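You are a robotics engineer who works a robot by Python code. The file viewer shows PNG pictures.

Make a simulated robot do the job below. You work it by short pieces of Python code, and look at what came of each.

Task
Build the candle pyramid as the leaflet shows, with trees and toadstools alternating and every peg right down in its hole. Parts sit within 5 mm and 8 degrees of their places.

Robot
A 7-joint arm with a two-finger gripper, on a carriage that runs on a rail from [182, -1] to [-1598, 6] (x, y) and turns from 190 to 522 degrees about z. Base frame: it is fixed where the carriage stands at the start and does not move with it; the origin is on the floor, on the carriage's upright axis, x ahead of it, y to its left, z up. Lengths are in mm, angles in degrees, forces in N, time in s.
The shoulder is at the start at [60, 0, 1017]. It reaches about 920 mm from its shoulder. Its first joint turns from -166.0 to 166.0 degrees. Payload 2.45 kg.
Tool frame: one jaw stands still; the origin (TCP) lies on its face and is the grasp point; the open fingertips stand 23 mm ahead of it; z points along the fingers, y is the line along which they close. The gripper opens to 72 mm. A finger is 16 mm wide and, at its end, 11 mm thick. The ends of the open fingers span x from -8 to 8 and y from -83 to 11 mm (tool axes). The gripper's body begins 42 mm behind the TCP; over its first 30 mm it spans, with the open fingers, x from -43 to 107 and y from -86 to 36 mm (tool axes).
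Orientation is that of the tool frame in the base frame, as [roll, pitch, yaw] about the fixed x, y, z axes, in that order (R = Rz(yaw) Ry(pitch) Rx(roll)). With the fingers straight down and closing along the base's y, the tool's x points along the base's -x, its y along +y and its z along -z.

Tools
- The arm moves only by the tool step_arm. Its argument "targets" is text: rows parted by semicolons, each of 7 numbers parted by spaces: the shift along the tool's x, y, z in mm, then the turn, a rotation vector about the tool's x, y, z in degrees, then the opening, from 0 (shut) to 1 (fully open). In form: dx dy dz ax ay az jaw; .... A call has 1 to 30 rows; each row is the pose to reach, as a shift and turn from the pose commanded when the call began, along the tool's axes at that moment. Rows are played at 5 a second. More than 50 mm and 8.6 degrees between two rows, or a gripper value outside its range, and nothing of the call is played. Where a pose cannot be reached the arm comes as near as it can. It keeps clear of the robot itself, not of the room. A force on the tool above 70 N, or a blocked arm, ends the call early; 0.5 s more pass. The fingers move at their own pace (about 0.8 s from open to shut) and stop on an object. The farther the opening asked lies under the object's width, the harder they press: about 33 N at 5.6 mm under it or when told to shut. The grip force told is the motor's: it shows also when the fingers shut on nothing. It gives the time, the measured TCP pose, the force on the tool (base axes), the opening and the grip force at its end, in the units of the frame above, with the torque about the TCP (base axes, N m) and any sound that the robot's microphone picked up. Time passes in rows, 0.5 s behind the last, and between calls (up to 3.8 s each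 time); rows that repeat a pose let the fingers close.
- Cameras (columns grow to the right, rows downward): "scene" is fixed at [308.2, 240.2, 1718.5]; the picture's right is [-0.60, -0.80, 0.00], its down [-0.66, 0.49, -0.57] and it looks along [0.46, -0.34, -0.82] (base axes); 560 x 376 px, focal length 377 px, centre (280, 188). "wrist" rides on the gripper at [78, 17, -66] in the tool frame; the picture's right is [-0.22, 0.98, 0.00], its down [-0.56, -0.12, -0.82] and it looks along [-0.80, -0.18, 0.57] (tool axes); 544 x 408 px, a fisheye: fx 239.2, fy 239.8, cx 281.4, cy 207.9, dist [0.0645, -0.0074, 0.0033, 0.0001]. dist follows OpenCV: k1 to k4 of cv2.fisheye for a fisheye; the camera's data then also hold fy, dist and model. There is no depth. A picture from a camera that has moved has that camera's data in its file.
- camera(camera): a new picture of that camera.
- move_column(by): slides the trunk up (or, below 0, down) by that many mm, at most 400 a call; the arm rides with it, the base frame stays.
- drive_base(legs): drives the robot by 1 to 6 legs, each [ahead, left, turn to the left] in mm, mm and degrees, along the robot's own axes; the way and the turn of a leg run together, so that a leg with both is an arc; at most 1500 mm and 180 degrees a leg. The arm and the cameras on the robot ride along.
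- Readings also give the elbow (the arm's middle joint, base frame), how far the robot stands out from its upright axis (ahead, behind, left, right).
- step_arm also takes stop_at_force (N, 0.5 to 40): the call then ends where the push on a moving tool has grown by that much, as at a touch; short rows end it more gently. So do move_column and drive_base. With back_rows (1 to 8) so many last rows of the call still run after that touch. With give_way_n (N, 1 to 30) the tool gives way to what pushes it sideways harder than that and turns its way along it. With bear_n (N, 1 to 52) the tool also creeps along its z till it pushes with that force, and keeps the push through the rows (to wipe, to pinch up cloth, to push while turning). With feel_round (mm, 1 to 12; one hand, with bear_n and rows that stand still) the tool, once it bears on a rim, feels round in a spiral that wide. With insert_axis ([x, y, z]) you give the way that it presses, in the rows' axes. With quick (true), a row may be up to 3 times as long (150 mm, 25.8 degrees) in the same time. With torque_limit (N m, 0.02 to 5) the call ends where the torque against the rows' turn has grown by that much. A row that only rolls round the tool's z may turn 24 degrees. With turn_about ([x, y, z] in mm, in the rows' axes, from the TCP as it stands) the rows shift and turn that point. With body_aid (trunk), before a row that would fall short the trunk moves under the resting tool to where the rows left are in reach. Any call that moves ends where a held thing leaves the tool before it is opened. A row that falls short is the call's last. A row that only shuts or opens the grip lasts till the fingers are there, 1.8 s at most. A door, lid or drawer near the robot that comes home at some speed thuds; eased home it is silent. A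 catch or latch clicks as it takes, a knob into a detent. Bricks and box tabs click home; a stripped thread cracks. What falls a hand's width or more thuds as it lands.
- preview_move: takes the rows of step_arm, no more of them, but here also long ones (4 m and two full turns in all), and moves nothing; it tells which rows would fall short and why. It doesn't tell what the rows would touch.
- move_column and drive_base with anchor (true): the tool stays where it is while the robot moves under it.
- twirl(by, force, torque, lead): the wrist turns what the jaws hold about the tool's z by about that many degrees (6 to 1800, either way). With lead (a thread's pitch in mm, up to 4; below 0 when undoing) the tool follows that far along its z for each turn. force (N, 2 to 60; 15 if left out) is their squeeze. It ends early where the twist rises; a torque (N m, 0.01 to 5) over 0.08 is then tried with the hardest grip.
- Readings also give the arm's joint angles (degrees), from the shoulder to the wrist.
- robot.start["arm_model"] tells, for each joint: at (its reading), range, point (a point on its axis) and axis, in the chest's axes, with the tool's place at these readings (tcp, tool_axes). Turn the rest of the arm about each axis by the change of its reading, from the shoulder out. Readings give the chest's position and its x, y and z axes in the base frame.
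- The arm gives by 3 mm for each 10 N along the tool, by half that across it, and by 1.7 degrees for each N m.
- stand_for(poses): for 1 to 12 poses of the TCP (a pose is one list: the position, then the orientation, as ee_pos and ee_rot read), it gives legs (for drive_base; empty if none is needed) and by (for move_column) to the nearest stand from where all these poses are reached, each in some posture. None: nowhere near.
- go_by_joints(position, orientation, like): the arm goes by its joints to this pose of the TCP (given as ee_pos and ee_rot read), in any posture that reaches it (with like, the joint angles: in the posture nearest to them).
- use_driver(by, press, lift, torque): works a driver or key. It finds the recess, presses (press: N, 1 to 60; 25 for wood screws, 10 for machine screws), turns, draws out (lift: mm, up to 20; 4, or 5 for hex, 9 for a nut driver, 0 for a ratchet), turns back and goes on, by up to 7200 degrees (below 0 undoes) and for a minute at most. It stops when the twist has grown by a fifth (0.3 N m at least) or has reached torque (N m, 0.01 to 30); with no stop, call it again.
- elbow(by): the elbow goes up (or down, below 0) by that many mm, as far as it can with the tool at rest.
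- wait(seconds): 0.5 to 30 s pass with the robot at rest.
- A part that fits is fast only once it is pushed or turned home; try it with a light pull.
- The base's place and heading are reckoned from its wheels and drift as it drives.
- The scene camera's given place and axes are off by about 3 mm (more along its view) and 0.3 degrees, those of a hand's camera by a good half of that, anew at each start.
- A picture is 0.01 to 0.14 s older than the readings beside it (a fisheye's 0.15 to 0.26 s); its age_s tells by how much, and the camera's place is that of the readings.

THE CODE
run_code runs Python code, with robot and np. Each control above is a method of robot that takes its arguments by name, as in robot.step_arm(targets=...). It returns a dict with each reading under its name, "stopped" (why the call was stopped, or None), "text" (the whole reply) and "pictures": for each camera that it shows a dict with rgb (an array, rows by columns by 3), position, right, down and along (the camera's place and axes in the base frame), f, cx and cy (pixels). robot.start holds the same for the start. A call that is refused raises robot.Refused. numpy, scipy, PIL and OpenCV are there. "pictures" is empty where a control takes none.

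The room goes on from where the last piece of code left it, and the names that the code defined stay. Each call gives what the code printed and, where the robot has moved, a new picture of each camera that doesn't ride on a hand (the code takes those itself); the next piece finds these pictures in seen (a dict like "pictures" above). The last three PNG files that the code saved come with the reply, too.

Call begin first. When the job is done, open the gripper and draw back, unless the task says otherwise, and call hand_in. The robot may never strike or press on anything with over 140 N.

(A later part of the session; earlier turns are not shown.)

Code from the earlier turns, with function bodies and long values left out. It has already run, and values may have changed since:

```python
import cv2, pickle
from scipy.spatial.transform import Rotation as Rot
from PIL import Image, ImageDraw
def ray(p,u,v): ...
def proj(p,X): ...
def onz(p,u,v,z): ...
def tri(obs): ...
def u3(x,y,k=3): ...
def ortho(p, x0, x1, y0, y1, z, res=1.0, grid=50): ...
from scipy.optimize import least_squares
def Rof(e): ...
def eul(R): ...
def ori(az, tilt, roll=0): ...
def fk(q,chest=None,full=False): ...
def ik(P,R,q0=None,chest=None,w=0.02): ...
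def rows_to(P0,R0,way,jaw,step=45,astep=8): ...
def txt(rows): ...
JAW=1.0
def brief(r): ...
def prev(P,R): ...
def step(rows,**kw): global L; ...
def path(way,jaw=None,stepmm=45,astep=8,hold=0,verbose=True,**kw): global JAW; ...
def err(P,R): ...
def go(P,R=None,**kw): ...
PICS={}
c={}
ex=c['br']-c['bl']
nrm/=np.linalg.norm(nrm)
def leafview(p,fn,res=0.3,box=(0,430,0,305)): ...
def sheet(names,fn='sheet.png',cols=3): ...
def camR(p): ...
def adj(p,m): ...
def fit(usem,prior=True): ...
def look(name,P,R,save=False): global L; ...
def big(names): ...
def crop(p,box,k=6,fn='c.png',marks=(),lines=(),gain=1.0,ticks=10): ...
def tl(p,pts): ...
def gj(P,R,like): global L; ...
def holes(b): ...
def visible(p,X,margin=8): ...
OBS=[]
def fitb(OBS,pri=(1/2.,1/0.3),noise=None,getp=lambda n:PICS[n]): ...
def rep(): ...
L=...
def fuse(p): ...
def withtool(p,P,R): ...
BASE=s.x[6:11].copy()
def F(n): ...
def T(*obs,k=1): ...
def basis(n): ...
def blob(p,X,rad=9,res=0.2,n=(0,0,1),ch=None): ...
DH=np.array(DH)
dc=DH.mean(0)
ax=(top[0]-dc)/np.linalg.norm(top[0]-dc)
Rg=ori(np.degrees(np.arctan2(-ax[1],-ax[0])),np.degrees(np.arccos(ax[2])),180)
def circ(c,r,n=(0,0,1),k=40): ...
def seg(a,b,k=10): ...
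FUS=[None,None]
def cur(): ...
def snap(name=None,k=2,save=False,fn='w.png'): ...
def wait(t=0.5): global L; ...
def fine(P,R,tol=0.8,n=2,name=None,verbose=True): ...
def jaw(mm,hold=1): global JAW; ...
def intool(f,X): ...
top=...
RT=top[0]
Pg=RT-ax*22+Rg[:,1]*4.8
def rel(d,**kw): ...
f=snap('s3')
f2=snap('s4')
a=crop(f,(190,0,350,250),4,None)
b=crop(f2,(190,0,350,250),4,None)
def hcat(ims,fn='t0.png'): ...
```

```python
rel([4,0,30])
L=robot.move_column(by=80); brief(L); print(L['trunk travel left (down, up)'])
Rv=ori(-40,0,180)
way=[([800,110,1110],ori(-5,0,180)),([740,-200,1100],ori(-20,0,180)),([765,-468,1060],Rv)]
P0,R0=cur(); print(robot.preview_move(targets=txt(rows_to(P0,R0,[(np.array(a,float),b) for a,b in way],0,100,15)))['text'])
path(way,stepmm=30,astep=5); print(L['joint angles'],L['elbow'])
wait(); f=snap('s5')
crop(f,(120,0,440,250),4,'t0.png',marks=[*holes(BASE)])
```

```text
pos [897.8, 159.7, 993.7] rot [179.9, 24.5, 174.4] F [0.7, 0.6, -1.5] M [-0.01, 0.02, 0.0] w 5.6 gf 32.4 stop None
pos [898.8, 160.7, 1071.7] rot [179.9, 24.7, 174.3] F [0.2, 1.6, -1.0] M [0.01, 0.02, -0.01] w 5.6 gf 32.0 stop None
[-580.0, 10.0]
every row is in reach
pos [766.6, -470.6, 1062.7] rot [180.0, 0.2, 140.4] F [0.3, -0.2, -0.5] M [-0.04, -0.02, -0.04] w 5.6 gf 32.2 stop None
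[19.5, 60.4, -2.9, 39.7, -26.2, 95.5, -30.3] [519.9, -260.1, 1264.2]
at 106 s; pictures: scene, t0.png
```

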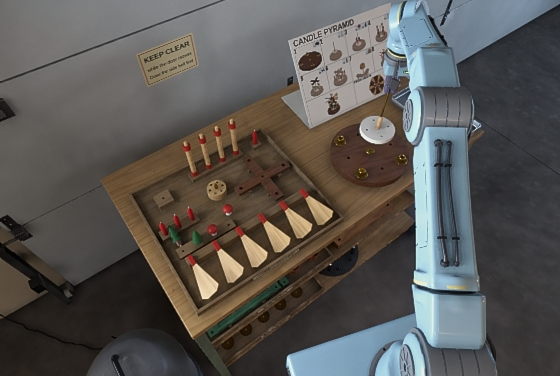

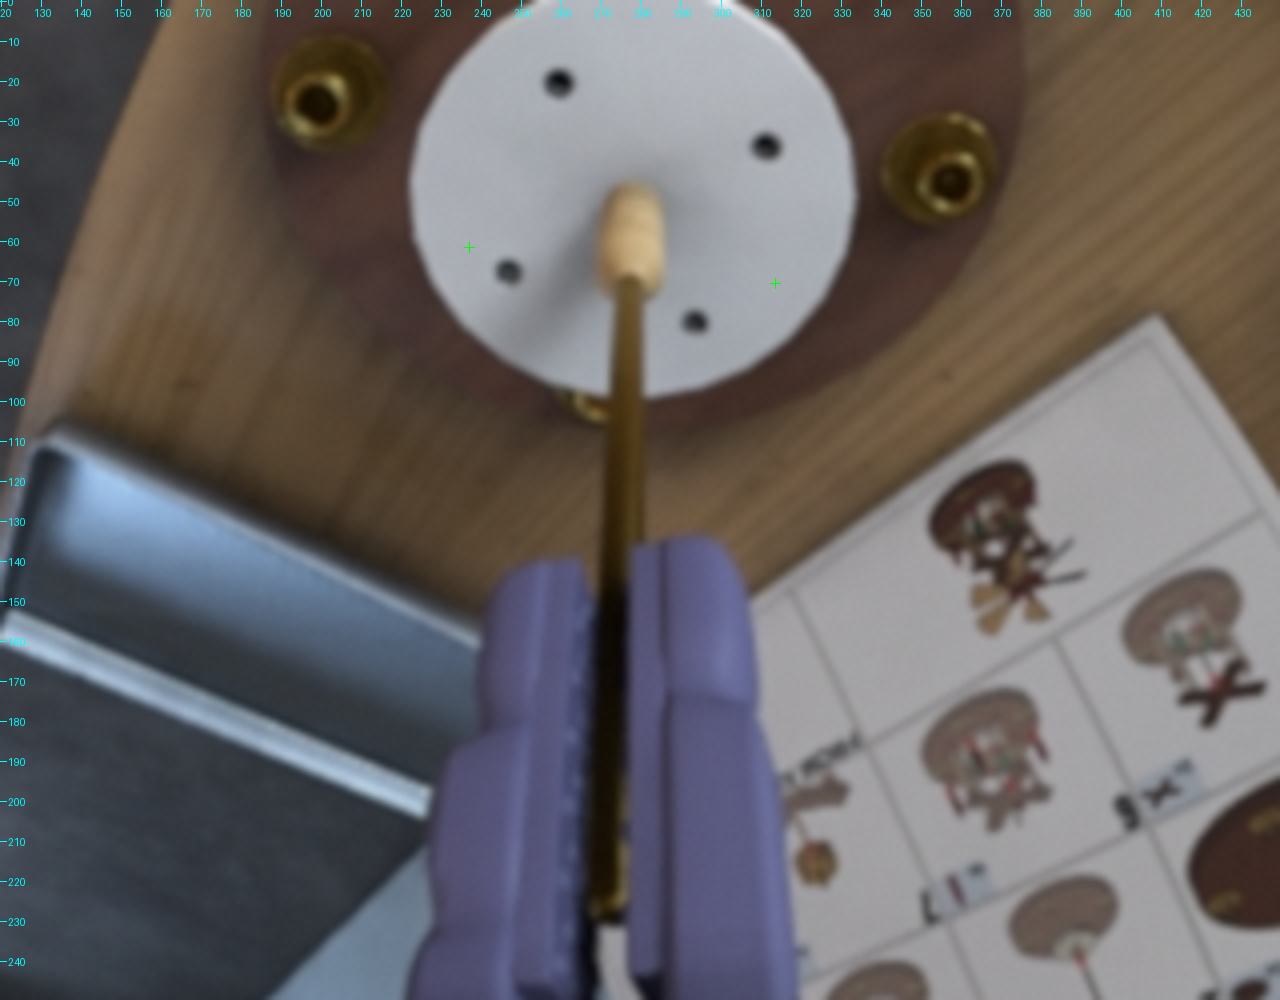

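```python
def toolcam(f):
    return withtool(f,np.zeros(3),np.eye(3))
ft=toolcam(f)
px=[(259.3,20.5),(311,36.3),(293.2,80),(246.7,67.6)]
uvs=[blob(ft,onz(ft,*u,166),6)[0] for u in px]
def discm(x):
    return np.array([[x[0]+34*np.cos(np.radians(x[3]+90*j)),x[1]+34*np.sin(np.radians(x[3]+90*j)),x[2]] for j in range(4)])
X0=onz(ft,*uvs[0],166)
s=least_squares(lambda x:(proj(ft,discm(x))-uvs).ravel(),[0,-3,166,np.degrees(np.arctan2(X0[1]+3,X0[0]))]);print(s.x,s.fun)
DT=s.x[:3].copy()
print('from grasp',intool(F('s2'),dc),intool(F('s2'),RT))
o=[]
for n,u,v in [('b0',284,102.3),('b2',1435-1088,149),('b3',235,558-408),('b4',833-544,507-408),('b6',294,874-816),('n0',286,84.5),('n1',805-544,33),('n2',1339-1088,96),('n3',298,485-408),('n6',292,879-816)]:
    o.append((F(n),u,v))
print(tri(o))
ims=[]
for n in ['n1','n2','n3','b0']:
    g=F(n);u,v=proj(g,[BASE[0],BASE[1],795]); ims.append(crop(g,(u-35,v-30,u+35,v+30),5,None,lines=[circ([BASE[0],BASE[1],z],14) for z in (788.3,793)]))
hcat(ims)
```

```text
[  0.59  -1.81 164.66 -14.98] [ 0.05  0.03 -0.11 -0.03  0.13  0.1  -0.08 -0.1 ]
from grasp [ -0.23  -4.3  165.18] [ -0.33  -6.17 -23.02]
(array([ 769.69, -473.33,  792.21]), [1.68, 0.25, 0.44, 0.9, 1.06, 0.98, 0.39, 1.48, 0.18, 1.52])
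at 106 s; pictures: t0.png
```

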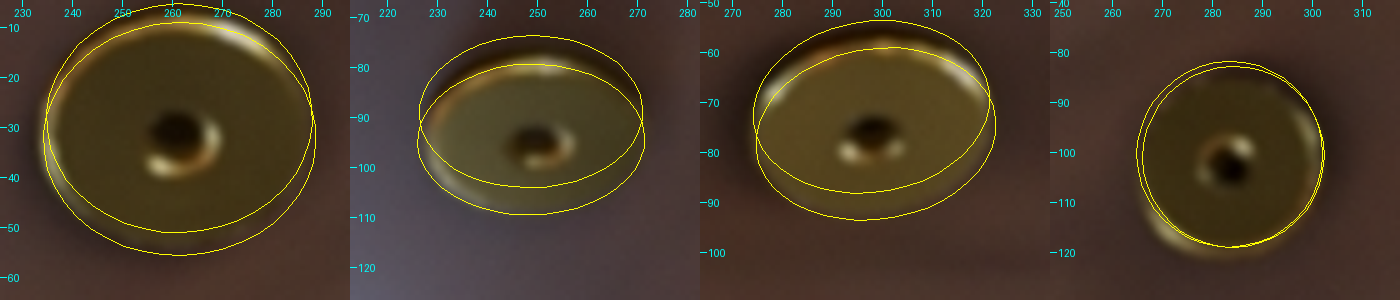

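```python
def register(f,obs,sp=0.7,sa=0.15,spx=0.2,verbose=True):
    # obs: list of (world point, pixel); returns the picture with a refined tool pose
    def mk(x): return withtool(f,f['TP']+x[:3],Rot.from_rotvec(np.radians(x[3:])).as_matrix()@f['TR'])
    X=np.array([o[0] for o in obs]);U=np.array([o[1] for o in obs])
    s=least_squares(lambda x:np.r_[((proj(mk(x),X)-U)/spx).ravel(),x[:3]/sp,x[3:]/sa],np.zeros(6))
    if verbose: print('reg',len(obs),s.x,np.abs(s.fun[:-6]).max().round(1))
    return mk(s.x)
def baseobs(f,js=range(4),rad=8):
    ob=[]
    for j in js:
        h=holes(BASE)[j]
        if not visible(f,h,5): continue
        uv,X,d,cn=blob(f,h,rad)
        if cn<0.6 and 8.3<d<10.8 and np.linalg.norm(X-h)<4: ob.append((h,uv))
    return ob
BC=np.array([BASE[0],BASE[1],792.3])
TIP=np.array([0.7,-1.6,205.])
Pt=BC+[0,0,10]-Rv@TIP
go(Pt,Rv); f=fine(Pt,Rv,name='s6',n=1)
g=register(f,baseobs(f)); print('tip',g['TP']+g['TR']@TIP-BC)
crop(g,(160,0,400,150),5,'t0.png',marks=[*holes(BASE),*(g['TP']+discm(s.x)@g['TR'].T)])
```

```text
pos [772.3, -470.4, 1008.5] rot [179.8, -0.3, 140.0] F [0.2, 0.5, -1.0] M [-0.02, -0.03, 0.02] w 5.6 gf 32.2 stop None
fine 1 [0.55 0.18 1.82] [ 0.53 -0.09  0.08] F [-0.4, 0.0, -0.7]
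Traceback (most recent call last):
  File "code31", line 21, in <module>
    g=register(f,baseobs(f)); print('tip',g['TP']+g['TR']@TIP-BC)
  File "code31", line 6, in register
    s=least_squares(lambda x:np.r_[((proj(mk(x),X)-U)/spx).ravel(),x[:3]/sp,x[3:]/sa],np.zeros(6))
  File "code31", line 6, in <lambda>
    s=least_squares(lambda x:np.r_[((proj(mk(x),X)-U)/spx).ravel(),x[:3]/sp,x[3:]/sa],np.zeros(6))
                                     ~~~~^^^^^^^^^
  File "code2", line 21, in proj
    X=np.asarray(X,float)-np.array(p['position'])
      ~~~~~~~~~~~~~~~~~~~^~~~~~~~~~~~~~~~~~~~~~~~
ValueError: operands could not be broadcast together with shapes (0,) (3,)
at 108 s; pictures: scene
```

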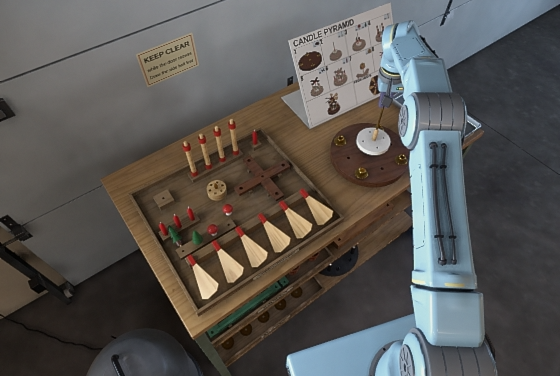

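```python
def cups(b,r=106,z=None): 
    return np.array([[b[0]+r*np.cos(np.radians(b[3]+45+90*j)),b[1]+r*np.sin(np.radians(b[3]+45+90*j)),z or b[2]] for j in range(4)])
crop(f,(160,0,400,150),5,'t0.png',marks=[*holes(BASE)],gain=1.3)
ims=[]
g=F('b1')
ortho(g,650,900,-600,-345,788.3,0.25,20).save('t1.png')
```

```text
at 108 s; pictures: t0.png, t1.png
```

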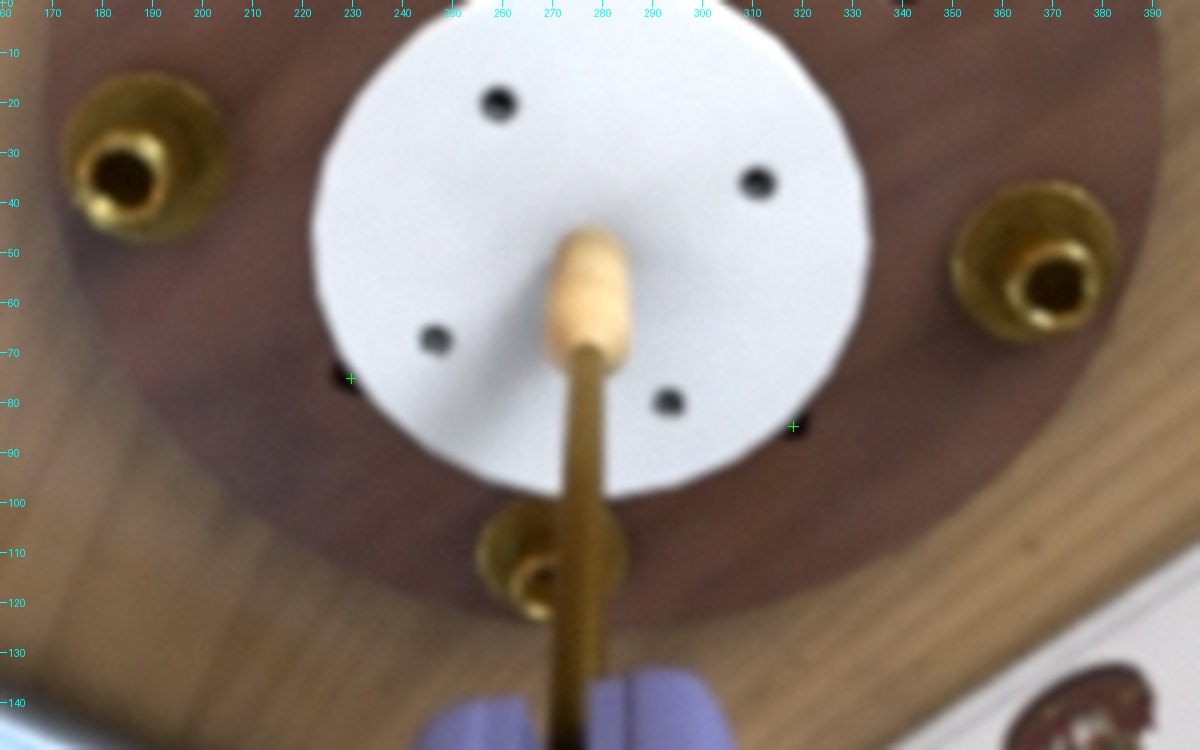

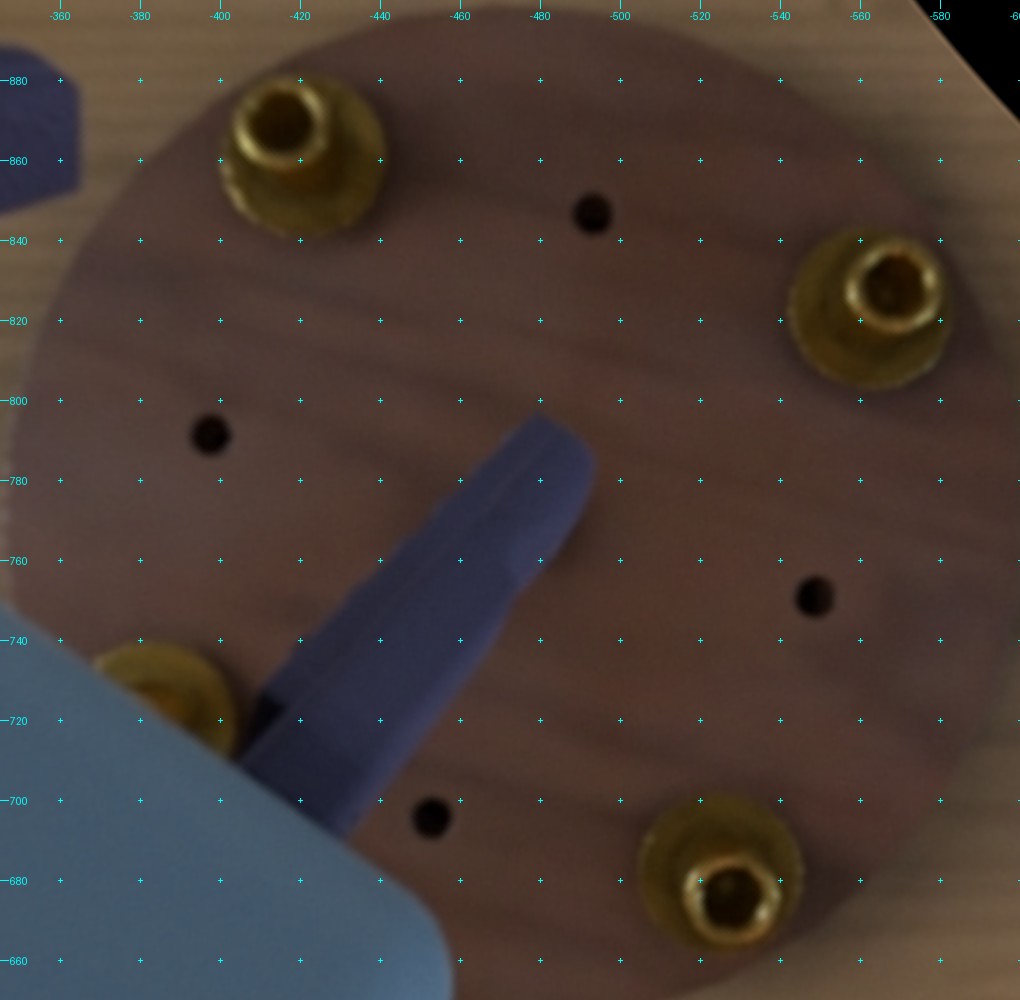

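```python
REG={}
for n in ['b%d'%i for i in range(8)]+['n%d'%i for i in range(9)]+['t0']:
    ob=[(holes(BASE)[j],uv) for m,j,uv in OBS if m==n]
    REG[n]=register(F(n),ob,verbose=False)
CO=[]
for n,g in REG.items():
    for j,c_ in enumerate(cups(BASE,104,808)):
        if not visible(g,c_,18): continue
        d=g['position']-c_; el=np.degrees(np.arcsin(d[2]/np.linalg.norm(d)))
        if el<48: continue
        uv,X,dd,cn=blob(g,c_,10.5)
        print(n,j,round(el),X-c_,round(dd,1),round(cn,2)); CO.append((g,j,uv))
s2=least_squares(lambda x:np.ravel([proj(g,cups(BASE,x[0],x[1])[j])-uv for g,j,uv in CO]),[104,808],loss='soft_l1',f_scale=0.3);print(s2.x,np.std(s2.fun))
ims=[]
for n,j in [('n1',0),('n1',2),('n2',0),('n4',0)]:
    g=REG[n];c_=cups(BASE,*s2.x)[j];u,v=proj(g,c_); ims.append(crop(g,(u-35,v-45,u+35,v+25),5,None,lines=[circ(c_,r_) for r_ in (7.5,11)]))
hcat(ims)
```

```text
b0 0 53 [-2.95 -1.54  0.  ] 14.0 0.21
b0 1 60 [ 1.56 -2.15  0.  ] 14.2 0.13
b0 2 65 [2.11 0.84 0.  ] 14.0 0.14
b1 0 57 [-2.85 -1.43  0.  ] 13.7 0.21
b1 2 67 [1.9  0.93 0.  ] 13.7 0.15
b1 3 62 [-1.8   2.31  0.  ] 14.0 0.22
b2 0 67 [-2.59 -1.35  0.  ] 13.9 0.18
b2 2 55 [2.38 1.15 0.  ] 13.6 0.15
b2 3 58 [-2.08  2.56  0.  ] 14.0 0.22
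b3 0 49 [-2.97 -1.63  0.  ] 13.9 0.24
b3 3 68 [-1.71  1.67  0.  ] 14.0 0.15
b4 1 66 [ 0.4  -2.11  0.  ] 13.6 0.18
b4 2 54 [0.94 1.75 0.  ] 13.9 0.17
b5 2 54 [2.92 0.78 0.  ] 14.2 0.12
b5 3 66 [-1.71  2.18  0.  ] 14.2 0.19
b6 0 59 [-2.63 -1.19  0.  ] 14.0 0.2
b6 1 71 [ 1.3  -2.14  0.  ] 13.8 0.19
b7 0 65 [-2.59 -1.31  0.  ] 13.8 0.2
b7 2 67 [1.96 0.75 0.  ] 13.6 0.15
n0 2 52 [1.92 1.19 0.  ] 13.6 0.15
n4 1 52 [ 0.26 -2.84  0.  ] 13.3 0.11
n5 0 50 [-2.81 -0.72  0.  ] 13.8 0.17
n5 1 66 [ 1.56 -2.    0.  ] 14.1 0.15
n6 1 60 [ 1.72 -2.47  0.  ] 14.3 0.12
n7 0 61 [-2.45 -0.95  0.  ] 13.3 0.21
n7 2 64 [1.99 1.38 0.  ] 13.1 0.17
n8 1 60 [-4.85  3.87  0.  ] 11.8 0.72
t0 0 58 [-2.27 -0.45  0.  ] 12.9 0.25
t0 1 67 [ 0.13 -1.02  0.  ] 12.5 0.34
[101.96 806.54] 2.054479914369225
at 108 s; pictures: t0.png
```

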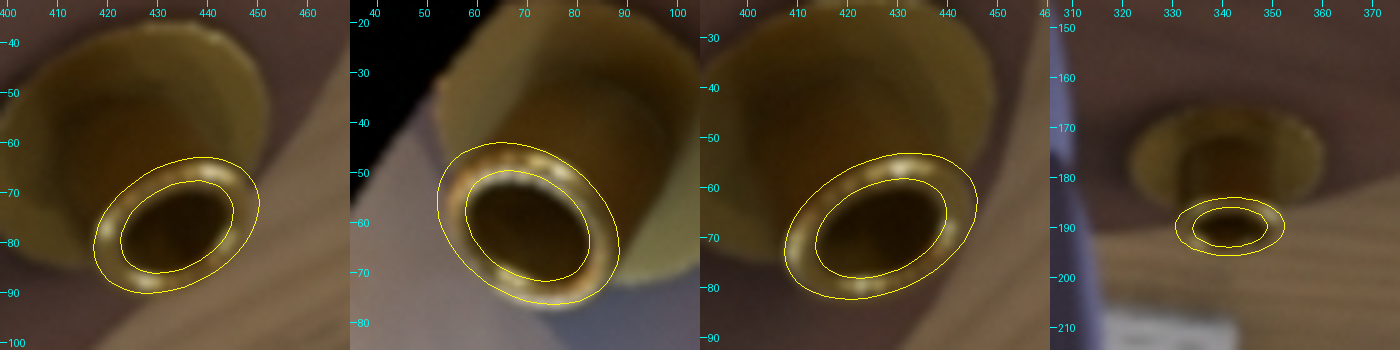

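```python
CUPS=cups(BASE,102,806.5)
def cupobs(f,js=range(4)):
    ob=[]
    for j in js:
        c_=CUPS[j]
        if not visible(f,c_,14): continue
        d=f['position']-c_; el=np.degrees(np.arcsin(d[2]/np.linalg.norm(d)))
        if el<40: continue
        uv,X,dd,cn=blob(f,c_,10.5)
        if 12.6<dd<14.8 and cn<0.35 and np.linalg.norm(X-c_)<4: ob.append((c_,uv))
    return ob
def tipoff():
    wait(); f=snap('s6'); g=register(f,cupobs(f,(0,2))+baseobs(f)); e=g['TP']+g['TR']@TIP-BC; print('tip',e,'axis',g['TR'][:,2],'F',L['wrist_force']); return e,g
e,g=tipoff()
for i in range(3):
    if np.linalg.norm(e[:2])<0.4: break
    rel([-e[0],-e[1],0],verbose=False); e,g=tipoff()
```

```text
reg 2 [ 0.26  0.    0.48  0.01 -0.06 -0.05] 0.3
tip [-0.4  -1.9   8.57] axis [-0.   -0.01 -1.  ] F [-0.7, -0.2, -1.3]
reg 2 [ 0.08  0.23  0.21  0.05 -0.04 -0.08] 0.3
tip [-0.14  0.09  8.62] axis [-0.   -0.01 -1.  ] F [0.2, -0.7, -1.0]
at 110 s; pictures: scene
```

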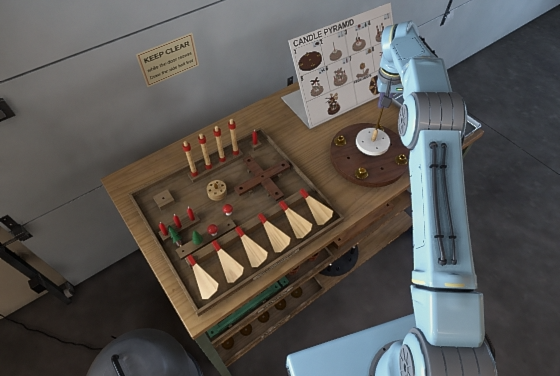

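```python
rel([0,0,-6],stop_at_force=3,stepmm=2); e,g=tipoff()
if np.linalg.norm(e[:2])>0.5: rel([-e[0],-e[1],0],verbose=False); e,g=tipoff()
rel([0,0,-12],stop_at_force=3,stepmm=2); e,g=tipoff()
```

```text
pos [773.3, -469.9, 1001.5] rot [-179.6, 0.3, 140.0] F [-0.5, 0.4, -0.7] M [-0.02, -0.01, -0.02] w 5.6 gf 32.1 stop None
reg 3 [-0.25  0.35  0.45  0.06  0.   -0.13] 0.5
tip [0.76 0.55 3.37] axis [-0.   -0.01 -1.  ] F [0.6, 0.0, -0.9]
reg 3 [-0.21  0.2   0.09  0.08  0.   -0.13] 1.0
tip [ 0.28 -0.18  3.15] axis [-0.   -0.01 -1.  ] F [0.1, 1.0, -0.9]
pos [771.4, -470.9, 988.5] rot [-179.6, 0.3, 140.0] F [-1.2, -0.1, -1.4] M [0.02, -0.01, 0.01] w 5.6 gf 31.7 stop None
reg 4 [ 0.04  0.72 -0.14  0.04 -0.1  -0.1 ] 1.2
tip [ 0.19 -0.2  -8.86] axis [ 0.   -0.01 -1.  ] F [0.6, -0.3, 0.3]
at 114 s; pictures: scene
```

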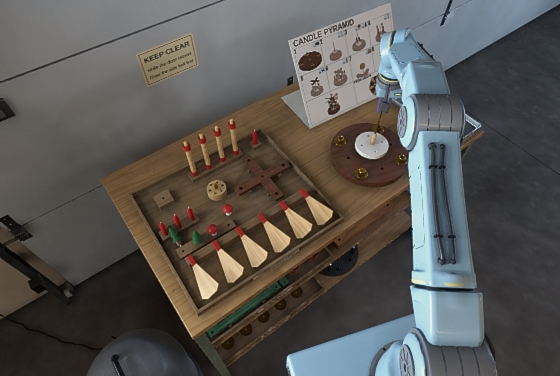

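```python
rel([0,0,-24],stop_at_force=4,stepmm=2); e,g=tipoff(); print('disc top',g['TP']+g['TR']@DT)
```

```text
pos [771.6, -471.3, 976.0] rot [-179.6, 0.3, 140.0] F [-0.2, 1.2, -0.1] M [-0.01, -0.02, 0.0] w 5.6 gf 31.9 stop stopped in row 9: the force on the tool changed by as much as was asked; the commanded pose now lies on the row's line, as far along as the tool got
reg 4 [ 0.18  0.47 -0.06  0.02 -0.11 -0.1 ] 0.7
tip [  0.24  -0.05 -21.9 ] axis [ 0.   -0.01 -1.  ] F [0.7, -0.5, 0.8]
disc top [ 769.92 -472.73  810.74]
at 117 s; pictures: scene
```

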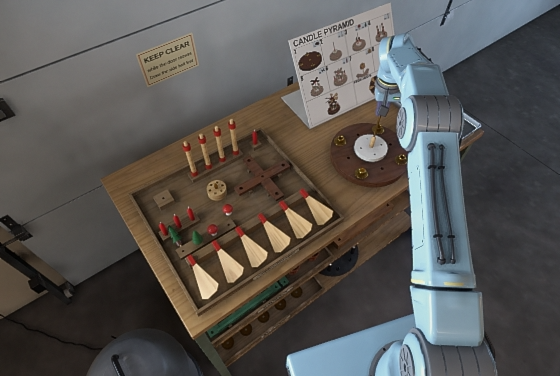

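```python
rel([0,0,-5],stop_at_force=8,stepmm=1); e,g=tipoff(); print('disc top',g['TP']+g['TR']@DT)
jaw(12); jaw(30)
P,R=cur(); go(P+R[:,1]*4,R); rel([0,0,65]); wait(); f=snap('s7')
crop(f,(160,0,400,170),5,'t0.png',marks=[*holes(BASE)],lines=[seg(BC+[0,0,18],BC+[0,0,206])])
```

```text
pos [771.2, -471.2, 976.0] rot [-179.6, 0.4, 140.0] F [0.5, 0.3, 8.0] M [0.02, 0.0, 0.04] w 5.6 gf 32.4 stop None
reg 4 [ 0.2   0.54 -0.08  0.03 -0.12 -0.11] 0.8
tip [  0.25  -0.08 -21.96] axis [ 0.   -0.01 -1.  ] F [0.3, 0.4, 7.1]
disc top [ 769.87 -472.73  810.68]
jaw 12.0 0.1 F [-0.4, -0.8, -1.0] None
jaw 29.9 0.1 F [-0.4, 0.7, 0.0] None
pos [774.5, -467.9, 972.3] rot [-179.6, 0.4, 140.0] F [-0.1, -0.5, -0.3] M [0.0, 0.0, 0.01] w 29.9 gf 0.0 stop None
pos [773.4, -468.6, 1036.7] rot [-179.6, 0.4, 140.0] F [-0.3, 0.2, -0.5] M [0.01, 0.02, -0.01] w 29.9 gf 0.0 stop None
at 122 s; pictures: scene, t0.png
```

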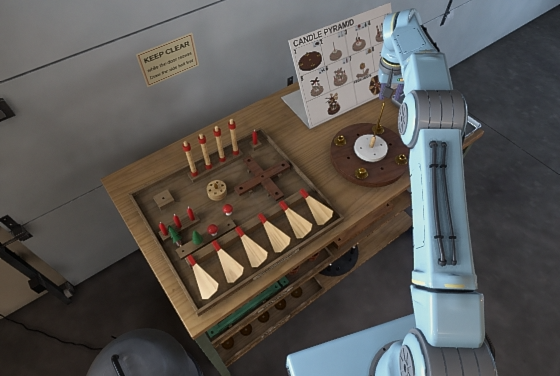

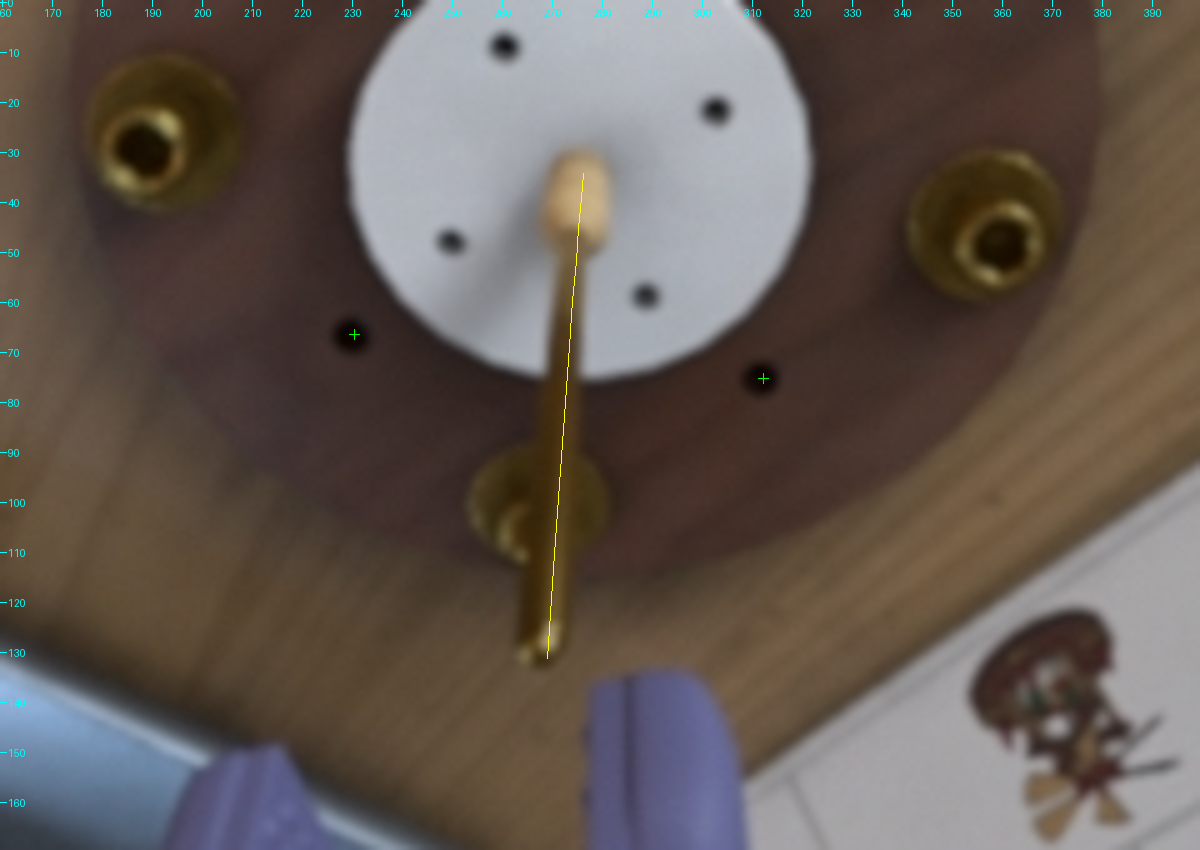

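```python
def T3(*obs): return T(*obs,k=3)
for n,o in dict(
 candle1=[('t3',868,192),('t4',1042,131),('t5',585,237)],
 candle2=[('t3',744,188),('t4',885,152),('t5',511,228)],
 candle3=[('t3',639,186),('t4',733,182),('t5',452,226)],
 treetipL=[('t3',716,245),('t4',820,238),('t5',516,281)],
 treetipS=[('t3',716,375),('t4',1008,368),('t5',410,398)],
 toadL=[('t3',1152,425),('t4',1362,319),('t5',794,475)],
 toadR=[('t4',1181,432),('t5',565,497)],
 rackh0=[('t3',1059,537),('t4',1307,453),('t5',709,577)],
 hubtip=[('t3',1219,187),('t4',1319,71),('t5',948,231)],
 ).items(): print(n,T3(*o))
print('rackh3',tri([(F('t3'),*u3(664,457)),(F('t2'),*u3(440,298,2))]))
print('bladetip',tri([(F('t1'),*u3(766,592,2)),(F('t2'),*u3(951,513,2))]),tri([(F('t1'),*u3(786,573,2)),(F('t2'),*u3(974,502,2))]))
ortho(F('t2'),630,1050,-230,230,790,0.4,50).save('t0.png')
```

```text
candle1 (array([894.26, 114.82, 840.07]), [0.89, 0.57, 0.67])
candle2 (array([896.08, 157.39, 839.44]), [1.33, 0.78, 0.97])
candle3 (array([898.6 , 200.48, 838.19]), [1.35, 0.57, 1.0])
treetipL (array([897.56, 182.21, 807.04]), [0.78, 0.14, 0.88])
treetipS (array([820.02, 137.8 , 843.44]), [0.96, 0.53, 0.6])
toadL (array([850.06,  20.43, 800.46]), [0.31, 0.34, 0.5])
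toadR (array([817.4 ,  89.68, 803.95]), [0.69, 0.69])
rackh0 (array([816.37,  41.9 , 779.11]), [0.68, 0.57, 0.74])
hubtip (array([939.62,   6.29, 818.9 ]), [0.8, 0.49, 0.61])
rackh3 (array([820.32, 186.43, 780.09]), [0.58, 0.58])
bladetip (array([ 645.09, -197.68,  809.13]), [0.28, 0.28]) (array([ 657.63, -211.15,  816.32]), [2.16, 2.16])
at 122 s; pictures: t0.png
```

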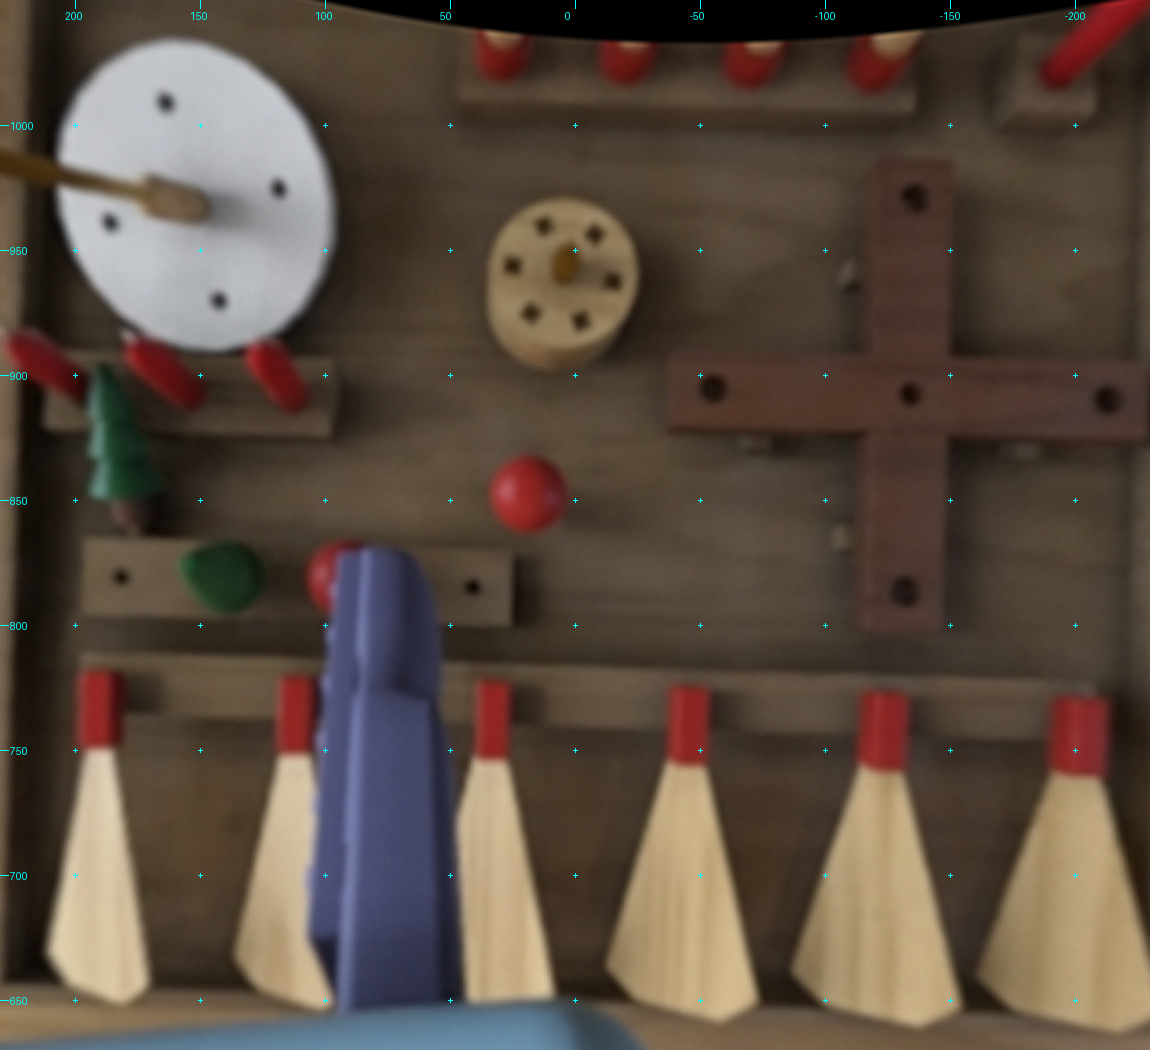

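```python
def boxpts(x0,x1,y0,y1,z0,z1,s=6):
    g=[np.linspace(a,b,max(2,int(np.ceil((b-a)/s))+1)) for a,b in((x0,x1),(y0,y1),(z0,z1))]
    P=np.stack(np.meshgrid(*g,indexing='ij'),-1); m=np.zeros(P.shape[:3],bool)
    m[[0,-1]]=1;m[:,[0,-1]]=1;m[:,:,[0,-1]]=1
    return P[m]
def cylpts(r,z0,z1,s=8,c=(0,0)):
    t=np.linspace(0,2*np.pi,int(2*np.pi*r/s),endpoint=False)
    return np.array([[c[0]+r*np.cos(a),c[1]+r*np.sin(a),z] for z in np.arange(z0,z1+1,s) for a in t])
HB=dict(body=boxpts(-26,26,-86,36,-72,-42),flange=cylpts(44,-110,-66),cam=boxpts(55,107,-6,40,-110,-42),strut=boxpts(30,70,0,30,-130,-75),wrist=cylpts(60,-240,-112))
def handpts(w):
    d=dict(HB); d['ffix']=np.vstack([boxpts(-8,8,0,11,0,23,4),boxpts(-8,8,0,15,-42,0,4)]); d['fmov']=np.vstack([boxpts(-8,8,-w-12.5,-w-1.5,0,23,4),boxpts(-8,8,-w-16.5,-w-1.5,-42,0,4)]); return d
def sbox(c,h,yaw=0):
    c=np.array(c,float);h=np.array(h,float);R=Rot.from_euler('z',yaw,degrees=True).as_matrix() if np.isscalar(yaw) else yaw
    def f(P):
        q=np.abs((P-c)@R)-h; return np.linalg.norm(np.maximum(q,0),axis=1)+np.minimum(q.max(1),0)
    return f
def scyl(x,y,r,z0,z1):
    def f(P):
        q=np.stack([np.hypot(P[:,0]-x,P[:,1]-y)-r,np.maximum(z0-P[:,2],P[:,2]-z1)],1); return np.linalg.norm(np.maximum(q,0),axis=1)+np.minimum(q.max(1),0)
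    return f
YT=-1.55
e1=ex/np.linalg.norm(ex); e2=np.cross(nrm,e1); e2*=np.sign(e2[2])
OB=dict(table=sbox([900,-300,400],[295,590,355]),floor=sbox([862,0,755],[225,238,10],YT),
 wallL=sbox([868,234,770],[225,5,18],YT),wallR=sbox([856,-236,770],[225,5,18],YT),wallF=sbox([640,6,770],[5,238,18],YT),wallB=sbox([1085,-6,770],[5,238,18],YT),
 figrack=sbox([818.3,114,772],[16,88,7.5],YT),candlerack=sbox([896,157,772],[16,59,9],YT),postrack=sbox([1022,-45,772],[16,92,12],YT),bladerack=sbox([772,-2,775],[13,205,15],YT),
 hub=scyl(939.6,6,30,760,800),hubtip=scyl(939.6,6,6,760,820),cross1=sbox([891,-132,785],[95,16,13],YT),cross2=sbox([891,-132,785],[16,95,13],YT),
 base=scyl(*BASE[:2],128,750,788.3),disc=scyl(*BASE[:2],55,790,810.7),collar=scyl(*BASE[:2],7,790,845),rod=scyl(*BASE[:2],3.5,790,999),
 leaflet=sbox(c['bl']+e1*215+e2*152,[220,155,4],np.stack([e1,e2,nrm],1)),metaltray=sbox([780,-800,765],[160,90,20]),
 toadL=scyl(850,20.4,15,765,811),toadR=scyl(817.6,89.8,15,765,815),treeS=scyl(819.3,138,16,765,810),treeS2=scyl(819.3,138,10,765,844),treeL=sbox([865,182,785],[35,16,22]),shaftblock=sbox([1010,148,775],[20,20,20]))
for j in range(4): OB['cup%d'%j]=scyl(*CUPS[j][:2],11,780,807); OB['cupd%d'%j]=scyl(*CUPS[j][:2],21,780,794)
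for j,(x,y) in enumerate([(894.3,114.8),(896,157.4),(898,200),(1018,-190)]): OB['candle%d'%j]=scyl(x,y,7,765,847)
for j in range(4): OB['post%d'%j]=scyl(1026-1.3*j,26-48*j,10,765,941)
for j in range(6):
    y=188-76*j; x=770-2*j
    OB['bladeblk%d'%j]=sbox([x-3,y,800],[17,7,16],YT); OB['blade%d'%j]=sbox([x-70,y,805],[52,26,25],YT)
def clear(P,R,w=None,skip=(),held=None):
    w=JAW*72 if w is None else w; out=[]
    hp=handpts(w)
    if held is not None: hp['held']=held
    for hn,pts in hp.items():
        W=P+pts@R.T; cc=W.mean(0,keepdims=True); rr=np.linalg.norm(W-cc,axis=1).max()
        for on,o in OB.items():
            if on in skip or o(cc)[0]-rr>30: continue
            out.append((round(float(o(W).min()),1),hn,on))
    return sorted(out)
def checkpath(way,w=None,skip=(),held=None,start=None,n=3):
    P0,R0=cur() if start is None else start
    rows=rows_to(P0,R0,[(np.array(a,float),b) for a,b in way],0,15,5); best={}
    for r in rows:
        for d,h,o in clear(P0+R0@r[:3],R0@Rot.from_rotvec(np.radians(r[3:6])).as_matrix(),w,skip,held):
            best[(h,o)]=min(best.get((h,o),99),d)
    return sorted((d,*k) for k,d in best.items())[:n]
def reach(way,start=None):
    P0,R0=cur()
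    rows=rows_to(P0,R0,[(np.array(a,float),b) for a,b in way],JAW,80,15)
    if len(rows)>30: rows=rows_to(P0,R0,[(np.array(a,float),b) for a,b in way],JAW,200,40)
    return robot.preview_move(targets=txt(rows))['text']
HELD=None
def safe(way,minc=6,skip=(),**kw):
    cl=checkpath(way,skip=skip,held=HELD); t=reach(way)
    if (cl and cl[0][0]<minc) or 'every row is in reach' not in t:
        raise RuntimeError('not moved: %s | %s'%(cl,t))
    r=path(way,**kw)
    if r['stopped']: print('STOPPED',r['stopped'])
    if r['elbow'][2]<1080: print('elbow low',r['elbow'])
    return r
def look(name,P,R,via=(),**kw):
    safe(list(via)+[(P,R)],verbose=False,**kw); wait(); f=snap(name); print(name,L['joint angles'],L['elbow']); return f
look('f0',[850,-20,880],ori(85,40,180),via=[([720,-420,1060],ori(-30,10,180)),([760,-200,1030],ori(30,20,180))])
look('f1',[850,70,900],ori(80,35,180))
def big(names,rows=(0,270),k=3):
    for i,n in enumerate(names): crop(PICS[n],(0,rows[0],544,rows[1]),k,'t%d.png'%i,gain=1.2,ticks=20)
big(['f0','f1'])
```

```text
f0 [16.4, 75.0, 50.4, 76.3, -26.2, 53.6, -104.9] [572.7, -233.0, 1176.3]
f1 [6.8, 68.2, 46.3, 82.6, -22.8, 41.3, -87.1] [591.3, -172.0, 1222.2]
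at 128 s; pictures: scene, t0.png, t1.png
```

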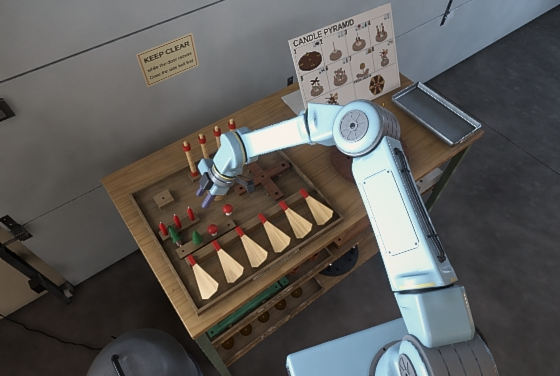

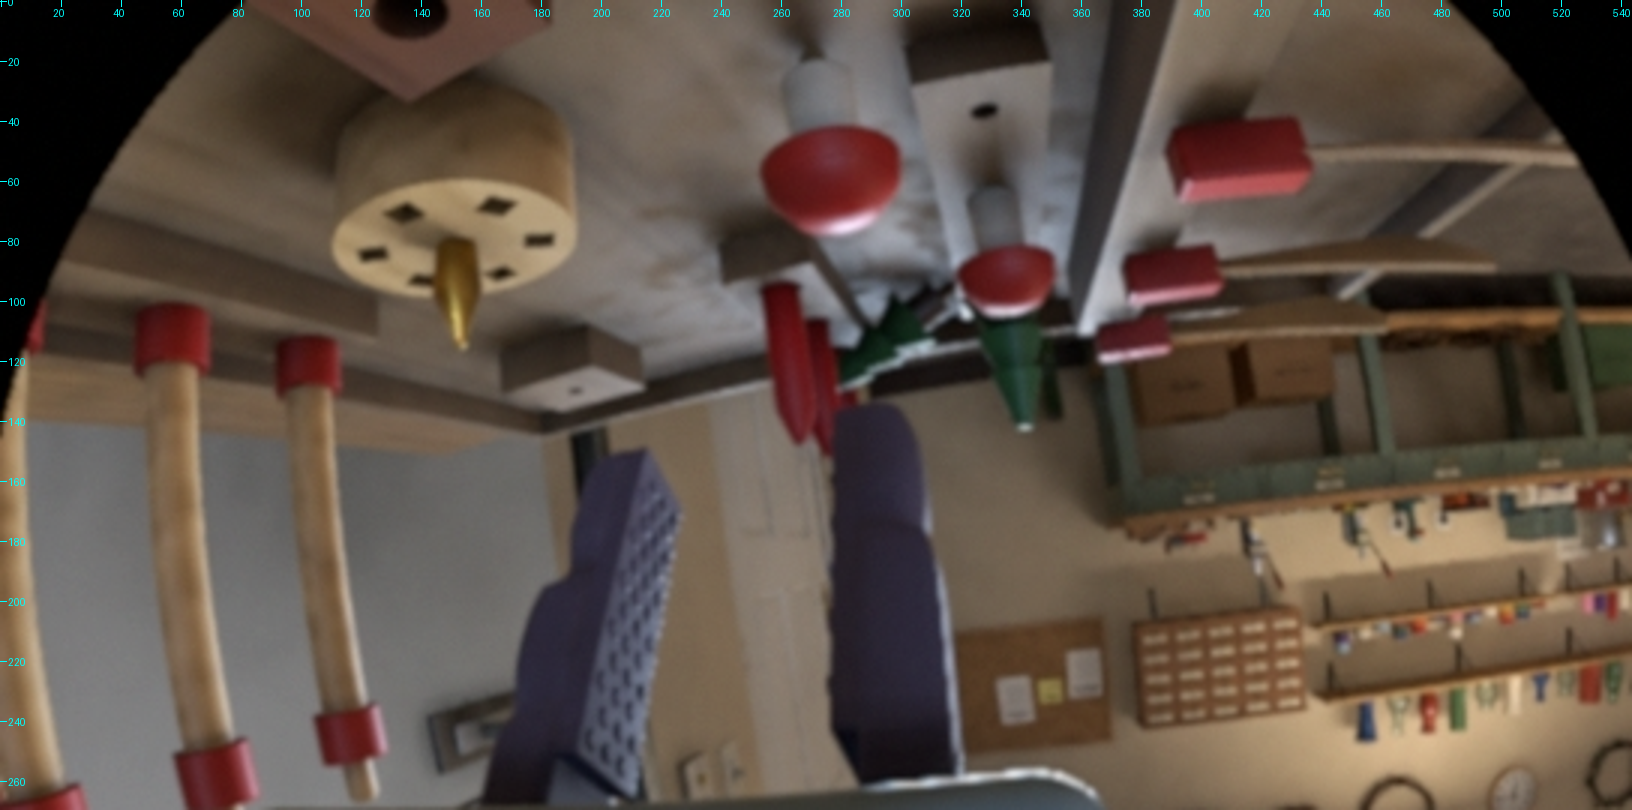

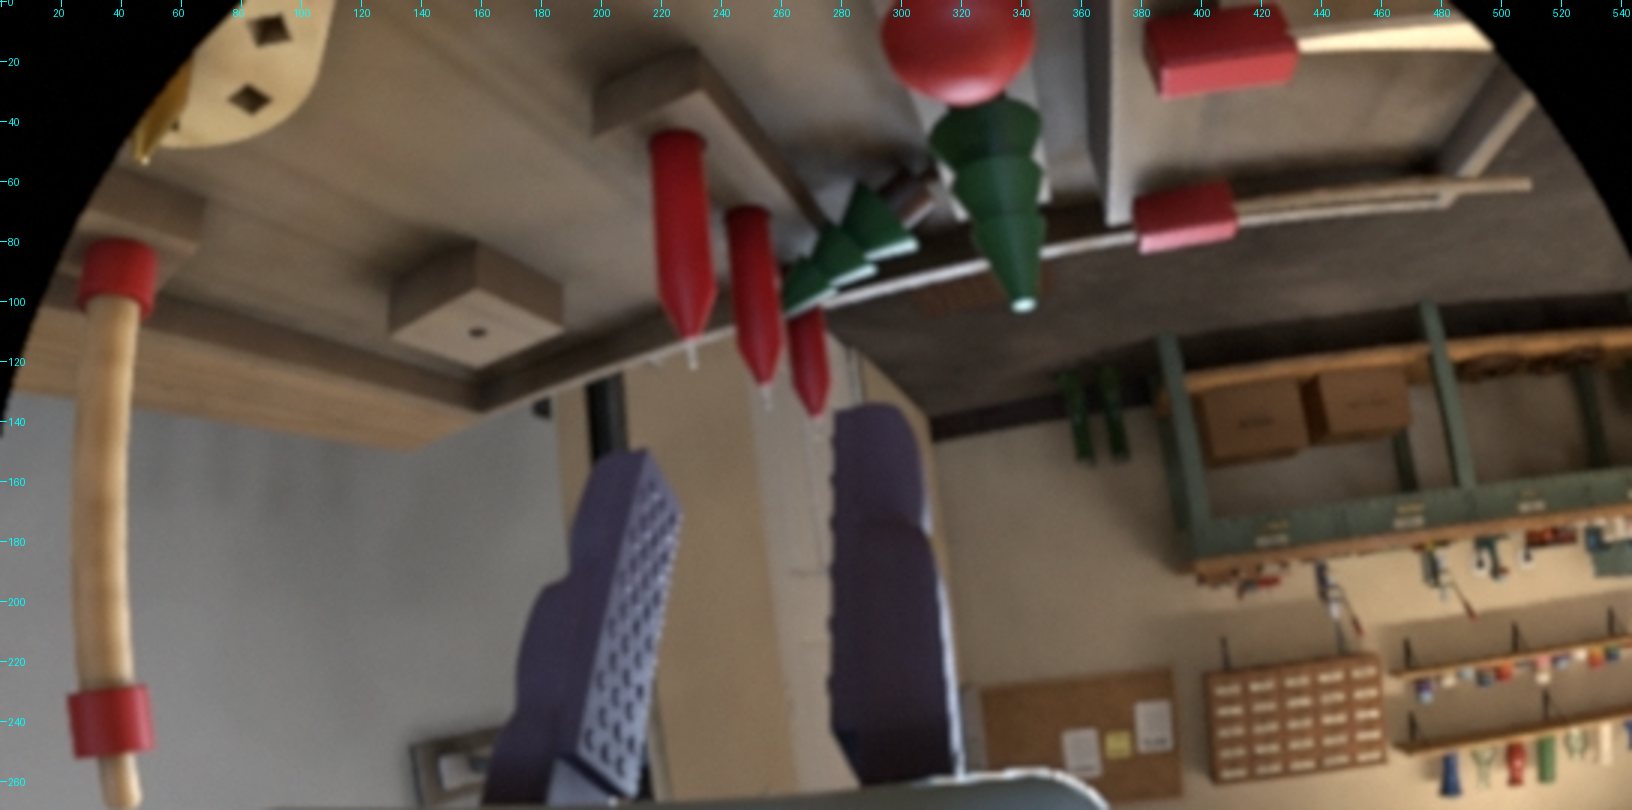

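```python
def side(f,c,w=60,z0=760,z1=830,res=0.1,az=None,gain=1.3,grid=5,marks=(),lines=()):
    # vertical plane through c, facing the camera; right = to the right as the camera sees it upright
    c=np.array([c[0],c[1],0.]); d=c-f['position']; d[2]=0
    if az is not None: d=np.array([np.cos(np.radians(az)),np.sin(np.radians(az)),0])
    d/=np.linalg.norm(d); e=np.array([d[1],-d[0],0])
    a=np.arange(-w/2,w/2,res); b=np.arange(z1,z0,-res); A,B=np.meshgrid(a,b)
    uv=proj(f,c+A[...,None]*e+B[...,None]*np.array([0,0,1.])).astype(np.float32)
    im=cv2.remap(f['rgb'],uv[...,0],uv[...,1],cv2.INTER_CUBIC)
    im=Image.fromarray(np.clip(im*gain,0,255).astype(np.uint8)); D=ImageDraw.Draw(im)
    def to(X):
        r=np.array(X)-f['position']; t=((c-f['position'])@d)/(r@d); Y=f['position']+t*r
        return (((Y-c)@e+w/2)/res,(z1-Y[2])/res)
    for z in np.arange(np.ceil(z0/grid)*grid,z1,grid):
        y=(z1-z)/res; D.line([(0,y),(6,y)],fill=(0,255,255)); D.text((8,y-5),'%g'%z,fill=(0,255,255))
        for x in np.arange(-(w/2//grid)*grid,w/2,grid):
            xx=(x+w/2)/res; D.rectangle([xx-1,y-1,xx,y],fill=(0,255,255) if abs(x)>1e-6 else (255,255,0))
    for x in np.arange(-(w/2//grid)*grid,w/2,grid): D.text(((x+w/2)/res-6,2),'%g'%x,fill=(0,255,255))
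    for X in marks:
        a_,b_=to(X); D.line([(a_-6,b_),(a_+6,b_)],fill=(0,255,0)); D.line([(a_,b_-6),(a_,b_+6)],fill=(0,255,0))
    for Ln in lines: D.line([to(X) for X in Ln],fill=(0,255,0))
    return im
hcat([side(F('f0'),(850,20.4),50,755,825),side(F('f0'),(817.6,89.8),50,760,830),side(F('f1'),(819.3,138),50,780,850)])
hcat([side(F('f1'),(865,182),110,755,830,az=90),side(F('f1'),(894.3,114.8),40,770,855)],'t1.png')
```

```text
at 128 s; pictures: t0.png, t1.png
```

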